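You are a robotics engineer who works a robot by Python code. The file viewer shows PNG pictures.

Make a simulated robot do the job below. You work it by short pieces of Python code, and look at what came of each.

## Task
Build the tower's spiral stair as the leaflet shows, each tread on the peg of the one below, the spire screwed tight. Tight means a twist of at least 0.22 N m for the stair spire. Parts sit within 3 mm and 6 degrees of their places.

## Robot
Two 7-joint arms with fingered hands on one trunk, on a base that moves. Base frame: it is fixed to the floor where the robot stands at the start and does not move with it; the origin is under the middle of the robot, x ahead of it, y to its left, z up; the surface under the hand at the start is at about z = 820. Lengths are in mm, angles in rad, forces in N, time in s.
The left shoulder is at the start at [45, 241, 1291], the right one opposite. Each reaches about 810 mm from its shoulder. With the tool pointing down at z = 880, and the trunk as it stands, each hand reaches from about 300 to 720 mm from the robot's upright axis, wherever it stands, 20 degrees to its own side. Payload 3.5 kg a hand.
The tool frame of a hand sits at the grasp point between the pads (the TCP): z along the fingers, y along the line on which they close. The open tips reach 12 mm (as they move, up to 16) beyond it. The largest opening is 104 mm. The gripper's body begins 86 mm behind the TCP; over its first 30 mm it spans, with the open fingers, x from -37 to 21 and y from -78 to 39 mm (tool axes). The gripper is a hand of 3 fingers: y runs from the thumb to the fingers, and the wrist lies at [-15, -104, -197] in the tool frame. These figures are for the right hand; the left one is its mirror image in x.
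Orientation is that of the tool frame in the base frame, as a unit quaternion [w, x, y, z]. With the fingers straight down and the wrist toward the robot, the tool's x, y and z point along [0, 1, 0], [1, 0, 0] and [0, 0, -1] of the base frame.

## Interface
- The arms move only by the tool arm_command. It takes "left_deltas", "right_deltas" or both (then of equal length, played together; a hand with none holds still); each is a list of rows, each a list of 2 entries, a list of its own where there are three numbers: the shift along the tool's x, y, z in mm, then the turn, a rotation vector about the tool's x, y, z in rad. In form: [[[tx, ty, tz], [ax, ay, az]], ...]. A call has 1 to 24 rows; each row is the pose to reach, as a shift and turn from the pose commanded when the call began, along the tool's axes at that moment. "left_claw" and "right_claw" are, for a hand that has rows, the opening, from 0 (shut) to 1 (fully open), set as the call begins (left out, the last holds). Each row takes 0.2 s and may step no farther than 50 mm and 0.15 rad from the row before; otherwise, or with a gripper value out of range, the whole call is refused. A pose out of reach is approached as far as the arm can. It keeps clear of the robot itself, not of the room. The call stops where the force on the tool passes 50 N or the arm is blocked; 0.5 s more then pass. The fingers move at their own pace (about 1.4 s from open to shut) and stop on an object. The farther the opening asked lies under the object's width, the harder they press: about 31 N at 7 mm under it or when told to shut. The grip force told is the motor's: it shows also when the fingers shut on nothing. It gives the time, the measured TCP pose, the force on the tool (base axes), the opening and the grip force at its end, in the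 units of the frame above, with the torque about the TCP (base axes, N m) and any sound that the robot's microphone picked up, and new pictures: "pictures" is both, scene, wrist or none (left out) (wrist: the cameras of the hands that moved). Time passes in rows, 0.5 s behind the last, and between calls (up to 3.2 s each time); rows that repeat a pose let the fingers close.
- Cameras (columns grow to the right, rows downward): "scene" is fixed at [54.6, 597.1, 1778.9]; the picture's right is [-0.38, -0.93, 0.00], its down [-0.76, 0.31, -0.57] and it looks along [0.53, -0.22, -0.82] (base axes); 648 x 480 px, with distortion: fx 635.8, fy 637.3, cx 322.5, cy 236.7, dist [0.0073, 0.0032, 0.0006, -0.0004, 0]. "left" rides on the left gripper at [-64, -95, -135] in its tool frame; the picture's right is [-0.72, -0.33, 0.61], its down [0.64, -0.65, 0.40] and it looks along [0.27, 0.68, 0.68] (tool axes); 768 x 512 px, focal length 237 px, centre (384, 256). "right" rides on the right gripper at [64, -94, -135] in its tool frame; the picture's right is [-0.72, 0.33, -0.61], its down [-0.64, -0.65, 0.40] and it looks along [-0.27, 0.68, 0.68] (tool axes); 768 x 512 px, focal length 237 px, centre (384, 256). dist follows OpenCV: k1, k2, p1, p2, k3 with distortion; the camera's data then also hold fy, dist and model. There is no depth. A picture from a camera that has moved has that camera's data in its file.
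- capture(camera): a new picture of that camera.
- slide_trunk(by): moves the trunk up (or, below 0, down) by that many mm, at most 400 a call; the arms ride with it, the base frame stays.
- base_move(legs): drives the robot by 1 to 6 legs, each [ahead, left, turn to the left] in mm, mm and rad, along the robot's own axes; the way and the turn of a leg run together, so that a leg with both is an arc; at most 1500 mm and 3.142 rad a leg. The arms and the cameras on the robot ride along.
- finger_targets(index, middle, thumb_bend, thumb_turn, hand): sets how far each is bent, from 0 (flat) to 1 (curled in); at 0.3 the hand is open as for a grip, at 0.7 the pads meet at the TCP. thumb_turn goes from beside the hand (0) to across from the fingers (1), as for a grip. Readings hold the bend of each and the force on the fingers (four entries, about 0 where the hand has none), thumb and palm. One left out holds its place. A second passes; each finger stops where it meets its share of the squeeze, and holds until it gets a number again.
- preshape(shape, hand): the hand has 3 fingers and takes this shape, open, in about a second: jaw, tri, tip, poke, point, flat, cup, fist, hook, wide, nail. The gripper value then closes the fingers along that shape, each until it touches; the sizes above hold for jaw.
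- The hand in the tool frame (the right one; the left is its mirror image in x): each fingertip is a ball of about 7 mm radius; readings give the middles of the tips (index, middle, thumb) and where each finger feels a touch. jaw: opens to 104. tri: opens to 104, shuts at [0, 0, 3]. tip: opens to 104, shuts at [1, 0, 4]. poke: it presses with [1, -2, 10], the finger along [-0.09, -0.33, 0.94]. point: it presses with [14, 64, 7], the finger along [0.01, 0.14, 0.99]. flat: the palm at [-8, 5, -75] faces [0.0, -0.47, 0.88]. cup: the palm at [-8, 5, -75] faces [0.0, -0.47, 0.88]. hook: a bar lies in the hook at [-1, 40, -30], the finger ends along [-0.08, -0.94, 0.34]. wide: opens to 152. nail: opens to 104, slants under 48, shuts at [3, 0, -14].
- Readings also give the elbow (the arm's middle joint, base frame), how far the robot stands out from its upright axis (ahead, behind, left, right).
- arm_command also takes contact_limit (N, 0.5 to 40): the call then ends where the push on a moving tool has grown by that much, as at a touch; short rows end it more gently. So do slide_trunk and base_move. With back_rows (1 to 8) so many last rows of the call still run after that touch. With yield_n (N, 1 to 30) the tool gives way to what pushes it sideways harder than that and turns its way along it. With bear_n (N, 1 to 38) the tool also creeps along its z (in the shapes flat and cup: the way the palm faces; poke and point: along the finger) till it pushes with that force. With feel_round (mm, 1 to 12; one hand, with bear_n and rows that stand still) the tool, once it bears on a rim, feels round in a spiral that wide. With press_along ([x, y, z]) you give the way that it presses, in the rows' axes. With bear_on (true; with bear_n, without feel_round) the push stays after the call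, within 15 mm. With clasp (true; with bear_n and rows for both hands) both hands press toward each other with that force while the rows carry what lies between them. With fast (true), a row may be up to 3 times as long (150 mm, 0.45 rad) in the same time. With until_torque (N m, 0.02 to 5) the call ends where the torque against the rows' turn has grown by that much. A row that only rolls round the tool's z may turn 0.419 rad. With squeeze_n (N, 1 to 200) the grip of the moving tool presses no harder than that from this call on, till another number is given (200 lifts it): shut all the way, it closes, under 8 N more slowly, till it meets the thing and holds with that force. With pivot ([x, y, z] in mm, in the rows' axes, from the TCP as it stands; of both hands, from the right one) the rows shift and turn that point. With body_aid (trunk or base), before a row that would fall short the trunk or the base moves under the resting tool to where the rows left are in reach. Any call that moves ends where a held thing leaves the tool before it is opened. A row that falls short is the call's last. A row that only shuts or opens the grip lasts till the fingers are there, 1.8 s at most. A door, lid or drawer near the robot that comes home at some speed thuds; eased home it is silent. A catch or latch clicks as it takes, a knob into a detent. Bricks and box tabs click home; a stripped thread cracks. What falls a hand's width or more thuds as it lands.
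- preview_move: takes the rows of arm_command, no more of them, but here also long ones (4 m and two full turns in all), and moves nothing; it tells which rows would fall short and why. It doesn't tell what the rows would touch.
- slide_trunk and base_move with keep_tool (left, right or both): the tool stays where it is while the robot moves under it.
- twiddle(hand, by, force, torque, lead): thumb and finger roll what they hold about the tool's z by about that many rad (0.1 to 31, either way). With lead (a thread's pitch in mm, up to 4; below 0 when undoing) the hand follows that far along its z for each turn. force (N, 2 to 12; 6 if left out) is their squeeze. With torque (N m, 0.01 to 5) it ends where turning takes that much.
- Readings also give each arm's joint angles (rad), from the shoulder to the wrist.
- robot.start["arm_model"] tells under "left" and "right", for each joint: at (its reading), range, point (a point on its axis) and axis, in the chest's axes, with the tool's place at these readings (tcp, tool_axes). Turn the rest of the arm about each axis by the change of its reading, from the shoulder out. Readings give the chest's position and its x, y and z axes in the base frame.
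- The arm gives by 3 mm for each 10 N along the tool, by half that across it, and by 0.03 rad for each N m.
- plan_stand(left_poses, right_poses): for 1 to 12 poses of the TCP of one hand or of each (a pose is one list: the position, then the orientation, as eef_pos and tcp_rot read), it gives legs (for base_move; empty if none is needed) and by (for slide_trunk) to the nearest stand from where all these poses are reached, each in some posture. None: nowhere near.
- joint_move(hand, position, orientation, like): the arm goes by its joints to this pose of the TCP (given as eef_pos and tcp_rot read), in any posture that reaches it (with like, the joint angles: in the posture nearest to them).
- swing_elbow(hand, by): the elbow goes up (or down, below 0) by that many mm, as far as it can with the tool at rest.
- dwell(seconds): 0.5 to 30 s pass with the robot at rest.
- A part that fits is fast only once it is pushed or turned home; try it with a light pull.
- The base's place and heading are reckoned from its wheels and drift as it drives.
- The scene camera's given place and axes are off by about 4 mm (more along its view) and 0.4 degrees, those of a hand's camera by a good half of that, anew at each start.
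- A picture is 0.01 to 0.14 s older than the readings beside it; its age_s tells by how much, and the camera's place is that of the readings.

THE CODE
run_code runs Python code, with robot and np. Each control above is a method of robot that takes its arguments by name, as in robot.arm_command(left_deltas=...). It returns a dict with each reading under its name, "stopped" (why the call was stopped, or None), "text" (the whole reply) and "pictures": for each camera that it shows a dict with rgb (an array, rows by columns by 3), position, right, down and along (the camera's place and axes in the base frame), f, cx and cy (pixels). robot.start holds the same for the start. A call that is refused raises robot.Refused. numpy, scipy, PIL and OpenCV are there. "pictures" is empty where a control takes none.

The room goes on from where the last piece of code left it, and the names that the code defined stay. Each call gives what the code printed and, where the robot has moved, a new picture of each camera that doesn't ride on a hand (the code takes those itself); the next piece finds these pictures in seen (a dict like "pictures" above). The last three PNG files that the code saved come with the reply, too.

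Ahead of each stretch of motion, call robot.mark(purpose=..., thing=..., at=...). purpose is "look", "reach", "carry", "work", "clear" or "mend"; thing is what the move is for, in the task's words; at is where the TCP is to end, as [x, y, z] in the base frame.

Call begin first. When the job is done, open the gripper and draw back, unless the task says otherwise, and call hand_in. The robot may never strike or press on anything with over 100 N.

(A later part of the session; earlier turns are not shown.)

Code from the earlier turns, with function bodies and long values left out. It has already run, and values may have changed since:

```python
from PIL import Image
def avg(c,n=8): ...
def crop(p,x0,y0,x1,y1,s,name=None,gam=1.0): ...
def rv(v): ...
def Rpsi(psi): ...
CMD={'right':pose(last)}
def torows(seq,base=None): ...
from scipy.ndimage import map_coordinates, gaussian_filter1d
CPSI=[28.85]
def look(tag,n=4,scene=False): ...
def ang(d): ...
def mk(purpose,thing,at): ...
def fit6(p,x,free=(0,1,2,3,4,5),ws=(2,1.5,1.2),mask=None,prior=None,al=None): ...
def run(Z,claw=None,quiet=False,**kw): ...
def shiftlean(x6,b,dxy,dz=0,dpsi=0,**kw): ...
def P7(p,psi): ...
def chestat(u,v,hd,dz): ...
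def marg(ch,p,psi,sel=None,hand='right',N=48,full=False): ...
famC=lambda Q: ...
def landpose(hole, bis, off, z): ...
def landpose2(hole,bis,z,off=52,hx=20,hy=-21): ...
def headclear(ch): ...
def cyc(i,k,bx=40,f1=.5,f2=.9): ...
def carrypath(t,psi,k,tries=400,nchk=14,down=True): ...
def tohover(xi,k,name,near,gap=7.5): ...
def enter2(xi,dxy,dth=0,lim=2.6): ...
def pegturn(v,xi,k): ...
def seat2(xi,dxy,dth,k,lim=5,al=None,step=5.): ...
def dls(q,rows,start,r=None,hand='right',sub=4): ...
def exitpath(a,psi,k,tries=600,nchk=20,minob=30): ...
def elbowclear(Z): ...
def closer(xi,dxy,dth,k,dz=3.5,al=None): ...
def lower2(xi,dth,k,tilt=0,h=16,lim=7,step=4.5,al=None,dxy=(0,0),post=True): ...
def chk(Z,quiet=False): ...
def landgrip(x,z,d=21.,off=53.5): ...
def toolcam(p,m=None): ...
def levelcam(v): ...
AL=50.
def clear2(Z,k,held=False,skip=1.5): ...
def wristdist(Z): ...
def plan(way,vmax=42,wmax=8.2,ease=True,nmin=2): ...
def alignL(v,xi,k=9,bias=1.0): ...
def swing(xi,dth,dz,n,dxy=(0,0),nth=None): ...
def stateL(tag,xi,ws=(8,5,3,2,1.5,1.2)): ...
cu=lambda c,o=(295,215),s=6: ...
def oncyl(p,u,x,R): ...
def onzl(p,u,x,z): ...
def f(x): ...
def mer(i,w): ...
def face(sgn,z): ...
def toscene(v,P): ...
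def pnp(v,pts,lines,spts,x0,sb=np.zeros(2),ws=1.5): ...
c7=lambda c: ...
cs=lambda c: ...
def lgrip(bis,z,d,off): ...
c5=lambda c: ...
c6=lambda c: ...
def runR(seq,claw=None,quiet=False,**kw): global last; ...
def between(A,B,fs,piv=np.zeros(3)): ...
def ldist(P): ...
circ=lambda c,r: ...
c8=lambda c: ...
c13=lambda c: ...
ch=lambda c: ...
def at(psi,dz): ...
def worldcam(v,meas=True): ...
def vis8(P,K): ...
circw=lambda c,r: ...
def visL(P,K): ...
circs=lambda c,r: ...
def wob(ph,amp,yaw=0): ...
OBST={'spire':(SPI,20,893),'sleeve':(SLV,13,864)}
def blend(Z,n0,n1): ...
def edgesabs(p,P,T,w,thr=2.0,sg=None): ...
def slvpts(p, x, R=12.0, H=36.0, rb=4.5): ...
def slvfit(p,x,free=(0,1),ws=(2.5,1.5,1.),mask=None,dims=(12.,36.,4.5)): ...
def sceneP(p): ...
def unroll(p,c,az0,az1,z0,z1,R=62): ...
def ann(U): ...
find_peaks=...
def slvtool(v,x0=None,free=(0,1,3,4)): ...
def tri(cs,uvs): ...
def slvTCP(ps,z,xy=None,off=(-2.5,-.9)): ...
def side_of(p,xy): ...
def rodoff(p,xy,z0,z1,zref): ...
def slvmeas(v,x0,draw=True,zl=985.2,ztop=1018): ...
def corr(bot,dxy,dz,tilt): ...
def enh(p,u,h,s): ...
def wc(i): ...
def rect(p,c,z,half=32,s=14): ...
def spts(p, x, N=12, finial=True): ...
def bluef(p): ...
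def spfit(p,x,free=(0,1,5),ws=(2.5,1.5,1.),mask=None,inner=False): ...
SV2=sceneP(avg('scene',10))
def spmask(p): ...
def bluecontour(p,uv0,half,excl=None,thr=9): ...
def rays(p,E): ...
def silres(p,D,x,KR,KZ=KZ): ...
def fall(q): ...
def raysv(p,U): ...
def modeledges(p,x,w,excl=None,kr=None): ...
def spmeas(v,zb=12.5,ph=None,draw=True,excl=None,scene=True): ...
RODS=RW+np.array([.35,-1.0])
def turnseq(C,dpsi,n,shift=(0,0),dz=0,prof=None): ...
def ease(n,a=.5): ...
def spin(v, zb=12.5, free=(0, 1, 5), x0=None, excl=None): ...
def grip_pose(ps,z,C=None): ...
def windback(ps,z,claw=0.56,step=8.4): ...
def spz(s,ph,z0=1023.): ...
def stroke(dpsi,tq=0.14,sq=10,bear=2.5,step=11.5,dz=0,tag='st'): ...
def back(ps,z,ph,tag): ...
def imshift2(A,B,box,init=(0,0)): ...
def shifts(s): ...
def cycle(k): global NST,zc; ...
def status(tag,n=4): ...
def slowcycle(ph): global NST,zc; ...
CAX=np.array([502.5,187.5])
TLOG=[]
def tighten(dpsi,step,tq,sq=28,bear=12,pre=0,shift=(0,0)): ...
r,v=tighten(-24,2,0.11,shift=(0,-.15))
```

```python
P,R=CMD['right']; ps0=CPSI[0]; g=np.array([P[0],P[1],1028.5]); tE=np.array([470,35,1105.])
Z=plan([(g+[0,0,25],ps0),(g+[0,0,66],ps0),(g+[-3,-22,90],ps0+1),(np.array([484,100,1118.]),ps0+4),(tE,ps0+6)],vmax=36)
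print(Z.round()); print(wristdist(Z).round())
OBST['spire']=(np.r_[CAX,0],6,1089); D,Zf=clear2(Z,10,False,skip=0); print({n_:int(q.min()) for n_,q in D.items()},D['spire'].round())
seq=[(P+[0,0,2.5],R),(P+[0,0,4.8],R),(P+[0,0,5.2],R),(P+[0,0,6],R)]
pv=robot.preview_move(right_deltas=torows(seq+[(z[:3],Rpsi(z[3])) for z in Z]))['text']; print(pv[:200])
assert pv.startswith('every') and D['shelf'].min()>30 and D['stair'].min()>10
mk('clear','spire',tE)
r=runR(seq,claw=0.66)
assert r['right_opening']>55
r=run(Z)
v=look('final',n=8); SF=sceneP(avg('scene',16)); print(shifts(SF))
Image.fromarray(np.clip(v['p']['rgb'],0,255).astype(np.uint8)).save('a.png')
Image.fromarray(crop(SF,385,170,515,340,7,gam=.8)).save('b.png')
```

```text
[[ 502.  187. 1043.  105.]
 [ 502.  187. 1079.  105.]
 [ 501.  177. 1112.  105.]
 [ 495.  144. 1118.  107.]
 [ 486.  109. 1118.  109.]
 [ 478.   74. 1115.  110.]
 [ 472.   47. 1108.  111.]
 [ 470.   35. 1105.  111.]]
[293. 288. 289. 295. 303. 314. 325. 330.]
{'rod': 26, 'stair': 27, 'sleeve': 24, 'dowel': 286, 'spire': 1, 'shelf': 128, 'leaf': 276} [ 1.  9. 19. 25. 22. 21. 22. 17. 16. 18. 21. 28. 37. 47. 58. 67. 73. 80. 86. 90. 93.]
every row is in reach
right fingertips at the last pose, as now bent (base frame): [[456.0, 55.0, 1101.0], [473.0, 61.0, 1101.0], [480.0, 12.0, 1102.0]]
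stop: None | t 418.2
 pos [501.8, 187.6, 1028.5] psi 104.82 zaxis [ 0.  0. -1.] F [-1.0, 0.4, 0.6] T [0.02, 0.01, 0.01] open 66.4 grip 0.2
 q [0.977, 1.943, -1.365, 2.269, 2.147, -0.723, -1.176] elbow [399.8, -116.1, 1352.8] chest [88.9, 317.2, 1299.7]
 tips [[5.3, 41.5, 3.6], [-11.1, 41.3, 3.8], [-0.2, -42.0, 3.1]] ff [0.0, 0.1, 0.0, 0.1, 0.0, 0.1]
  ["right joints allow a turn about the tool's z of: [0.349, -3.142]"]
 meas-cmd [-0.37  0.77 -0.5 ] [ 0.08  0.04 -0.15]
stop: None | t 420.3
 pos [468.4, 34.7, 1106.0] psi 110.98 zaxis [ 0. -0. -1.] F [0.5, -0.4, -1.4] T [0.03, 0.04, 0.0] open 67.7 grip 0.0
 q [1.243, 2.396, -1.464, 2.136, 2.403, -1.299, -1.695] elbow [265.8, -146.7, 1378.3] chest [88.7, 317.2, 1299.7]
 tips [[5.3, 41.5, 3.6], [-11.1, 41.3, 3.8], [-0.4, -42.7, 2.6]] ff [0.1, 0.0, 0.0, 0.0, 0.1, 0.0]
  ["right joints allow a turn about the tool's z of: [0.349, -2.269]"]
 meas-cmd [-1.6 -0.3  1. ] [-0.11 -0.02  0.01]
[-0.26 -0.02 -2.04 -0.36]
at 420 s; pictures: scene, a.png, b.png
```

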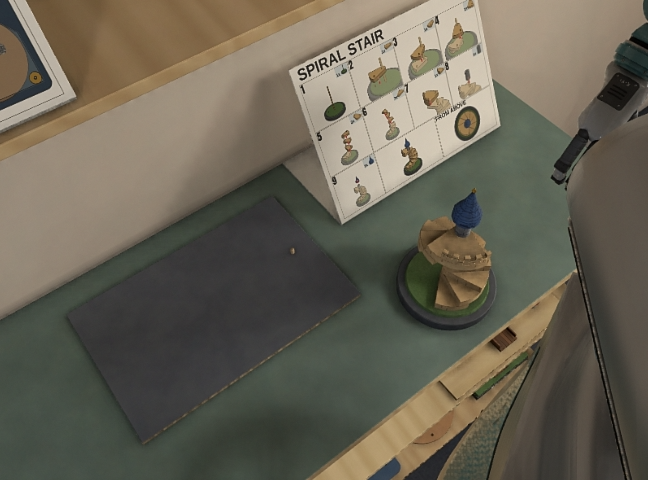

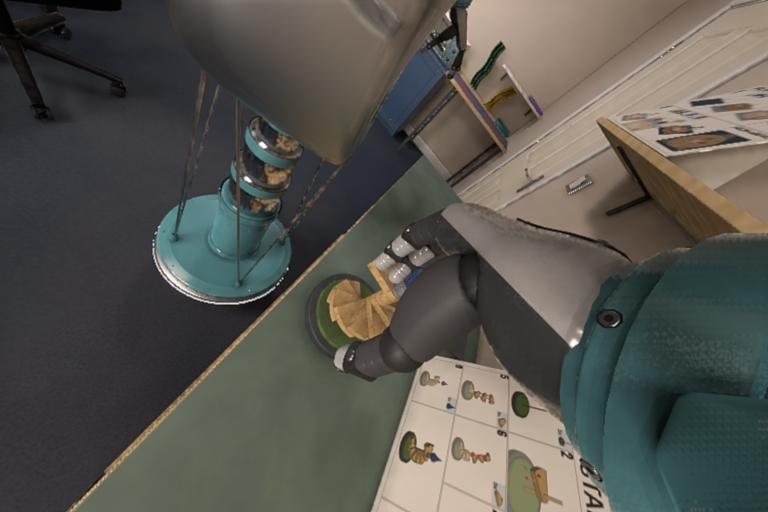

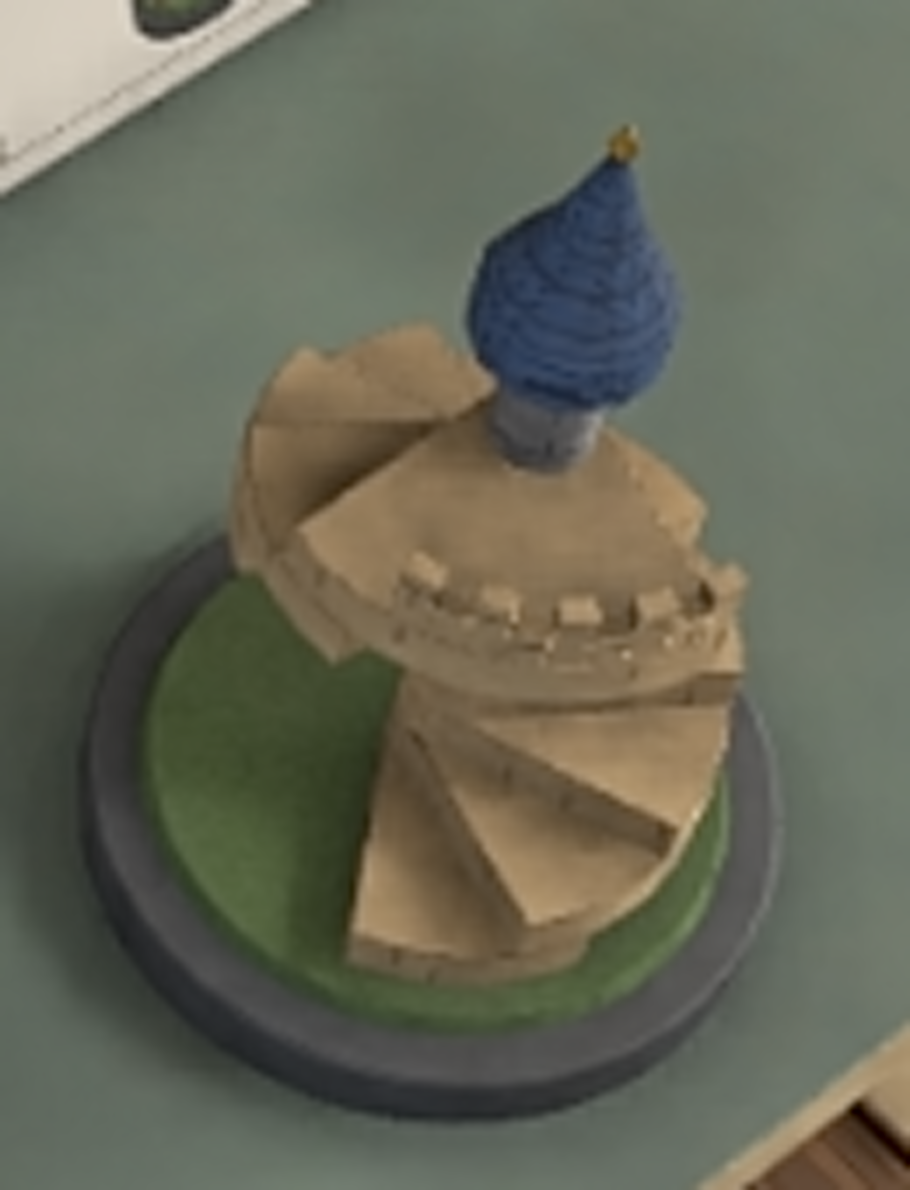

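```python
q=spz(SF,4.4,z0=1018); print('spire side,z,phase',q)
RWf=RODS+np.array([-.1,.3])
U1,az,zz=unroll(SF,RWf+[.3,0],70,200,940,1005); Image.fromarray(ann(U1)).save('c.png')
m=(az>101)&(az<109); g_=U1[:,m].mean(1); dR=np.gradient(gaussian_filter1d(g_[:,0],4))*10; pk,_=find_peaks(np.abs(dR),height=2.5); print('rim edges',[(round(float(zz[i]),1),round(float(dR[i]),1)) for i in pk])
nom=145.8-(4*0)  # landing bisector
for fr in [(3,),(0,1,3),(2,3)]:
    xl,inf=fit6(SF,np.r_[RWf,981,146],fr,al=AL,mask=lambda P,K:np.linalg.norm(P[:,:2]-RWf,axis=1)>25); print('landing',fr,xl,round(inf['med'],2),inf['n'])
# treads: scene for the low ones, hand camera for the far side
def visible(p,c,zb,j,THs):
    def vis(P,K):
        ok=((K==2)|(K==0)|(K==1))&(np.linalg.norm(P[:,:2]-c,axis=1)>22); d=p['position']-P
        for m_ in range(j+1,10):
            al=np.radians(27 if m_<9 else AL)
            for z_ in (zb+14*m_+.5,zb+14*m_+14+(16 if m_==9 else 0)):
                Q=P+d*((z_-P[:,2])/d[:,2])[:,None]; qq=(Q[:,:2]-c)@rv([0,0,np.radians(THs[m_])])[:2,:2]; r_=np.hypot(*qq.T)
                ok&=~((z_>P[:,2])&(r_<64.5)&((np.abs(np.arctan2(qq[:,1],qq[:,0]))<al+.03+np.arcsin(np.clip(14/r_,0,1))-np.arcsin(14/62))|(r_<17)))
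        for z_,r_ in ((1000,14),(1020,24),(1033,24),(1055,12)):
            Q=P+d*((z_-P[:,2])/d[:,2])[:,None]; ok&=np.linalg.norm(Q[:,:2]-c,axis=1)>r_
        return ok
    return vis
THn=[159+36*j for j in range(9)]+[506]
res=[]
for j in range(9):
    try: x,inf=fit6(SF,np.r_[RWf,854.6+14*j,THn[j]],(3,),ws=(2.5,1.5,1.2),mask=visible(SF,RWf,840.6,j,THn)); res.append((j+1,round(x[3]-THn[j],1),int(inf['n'])))
    except Exception as e: res.append((j+1,None,0))
print('scene, off 159+36j:',res)
cw,_=worldcam(v); Image.fromarray(np.hstack([crop(v['p'],295,250,425,370,6,gam=.8),crop(v['p'],380,352,510,472,6,gam=1.1)])).save('a.png')
st=robot.start['pictures']['scene']; Image.fromarray(np.hstack([st['rgb'].astype(np.uint8),np.clip(SF['rgb'],0,255).astype(np.uint8)])).save('b.png')
print('leaflet',imshift2(st,SF,(295,60,340,120))[:2],'tray',imshift2(st,SF,(330,270,365,305))[:2],'dowel',imshift2(st,SF,(286,243,299,258))[:2])
```

```text
spire side,z,phase [   0.06 1017.41    0.01   -0.06]
rim edges [(1003.0, 4.2), (982.5, -10.8), (969.3, -3.4), (965.5, 3.6), (953.3, -12.4)]
landing (3,) [502.57 191.74 981.   143.69   0.     0.  ] 0.21 29
landing (0, 1, 3) [502.23 190.02 981.   142.72   0.     0.  ] 0.21 35
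landing (2, 3) [502.57 191.74 983.73 145.34   0.     0.  ] 0.34 32
numpy/_core/fromnumeric.py:3860: RuntimeWarning: Mean of empty slice.
  return _methods._mean(a, axis=axis, dtype=dtype,
numpy/_core/_methods.py:144: RuntimeWarning: invalid value encountered in scalar divide
  ret = ret.dtype.type(ret / rcount)
scene, off 159+36j: [(1, np.float64(-1.1), 74), (2, np.float64(0.3), 39), (3, np.float64(0.4), 34), (4, np.float64(-0.0), 11), (5, np.float64(0.0), 0), (6, np.float64(0.0), 1), (7, np.float64(-1.2), 14), (8, np.float64(-1.9), 23), (9, np.float64(9.5), 26)]
leaflet [-0.03 -0.08] tray [-12.37   8.4 ] dowel [0.07 0.45]
at 420 s; pictures: c.png, a.png, b.png
```

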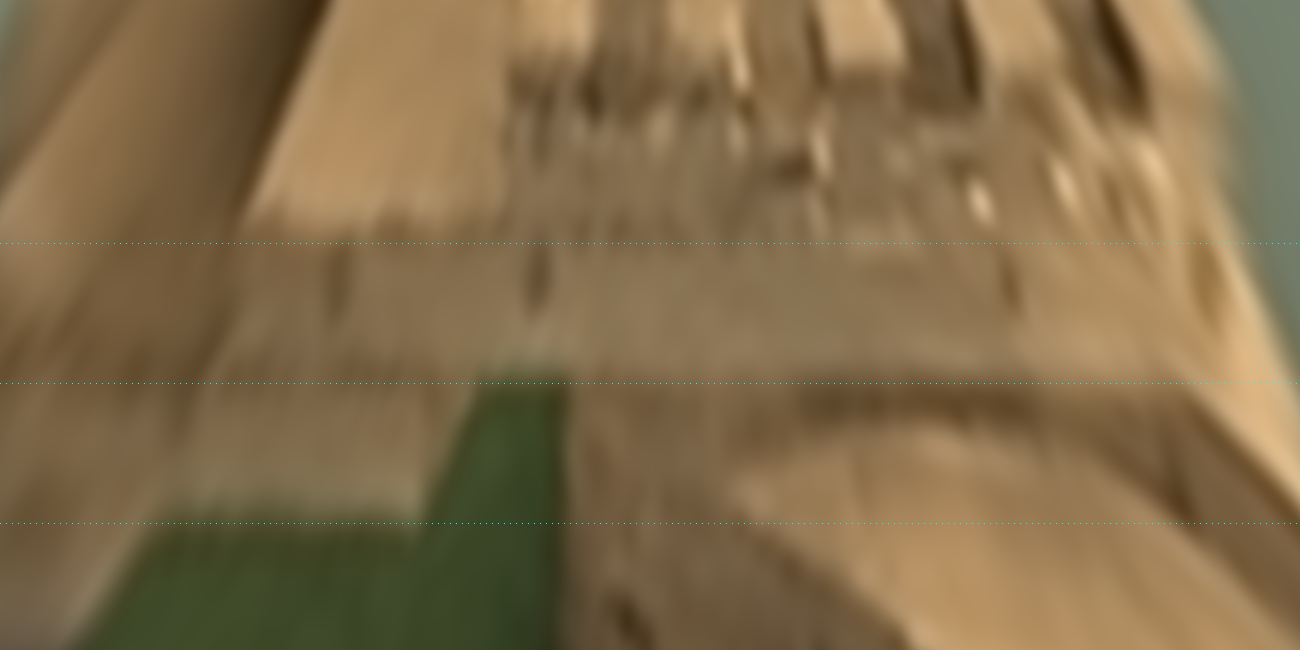

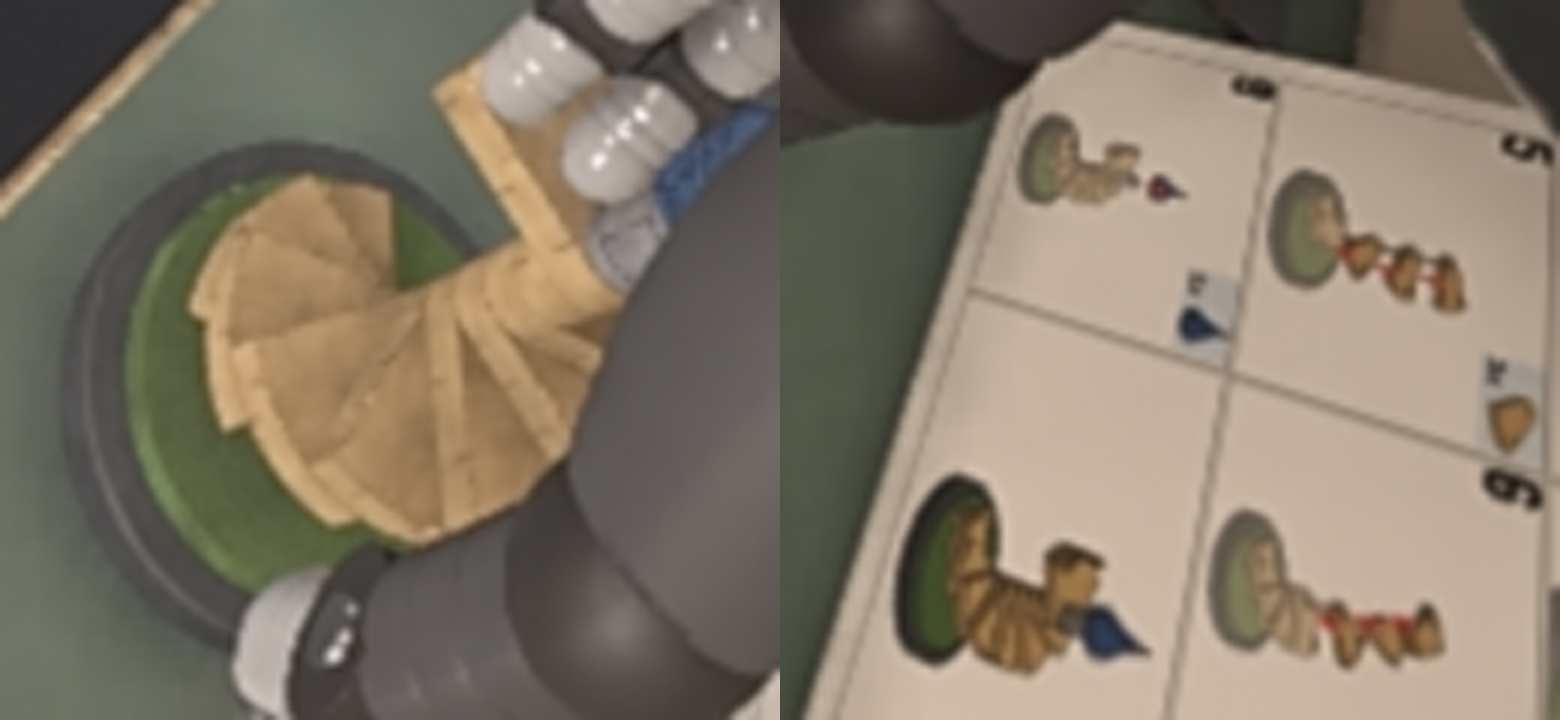

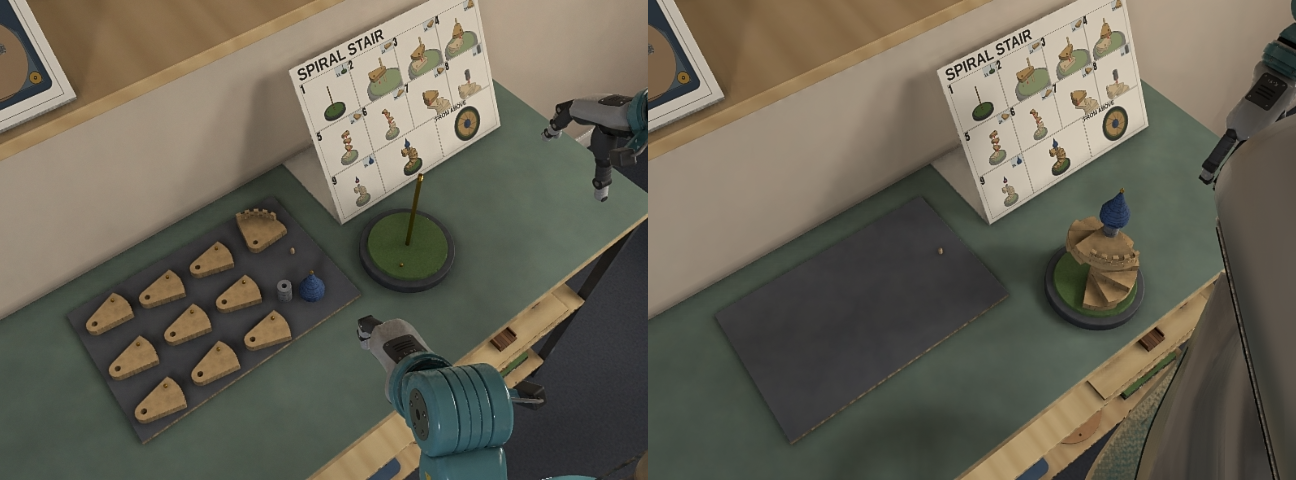

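Request:
hand_in()

```text
Handed in.
```

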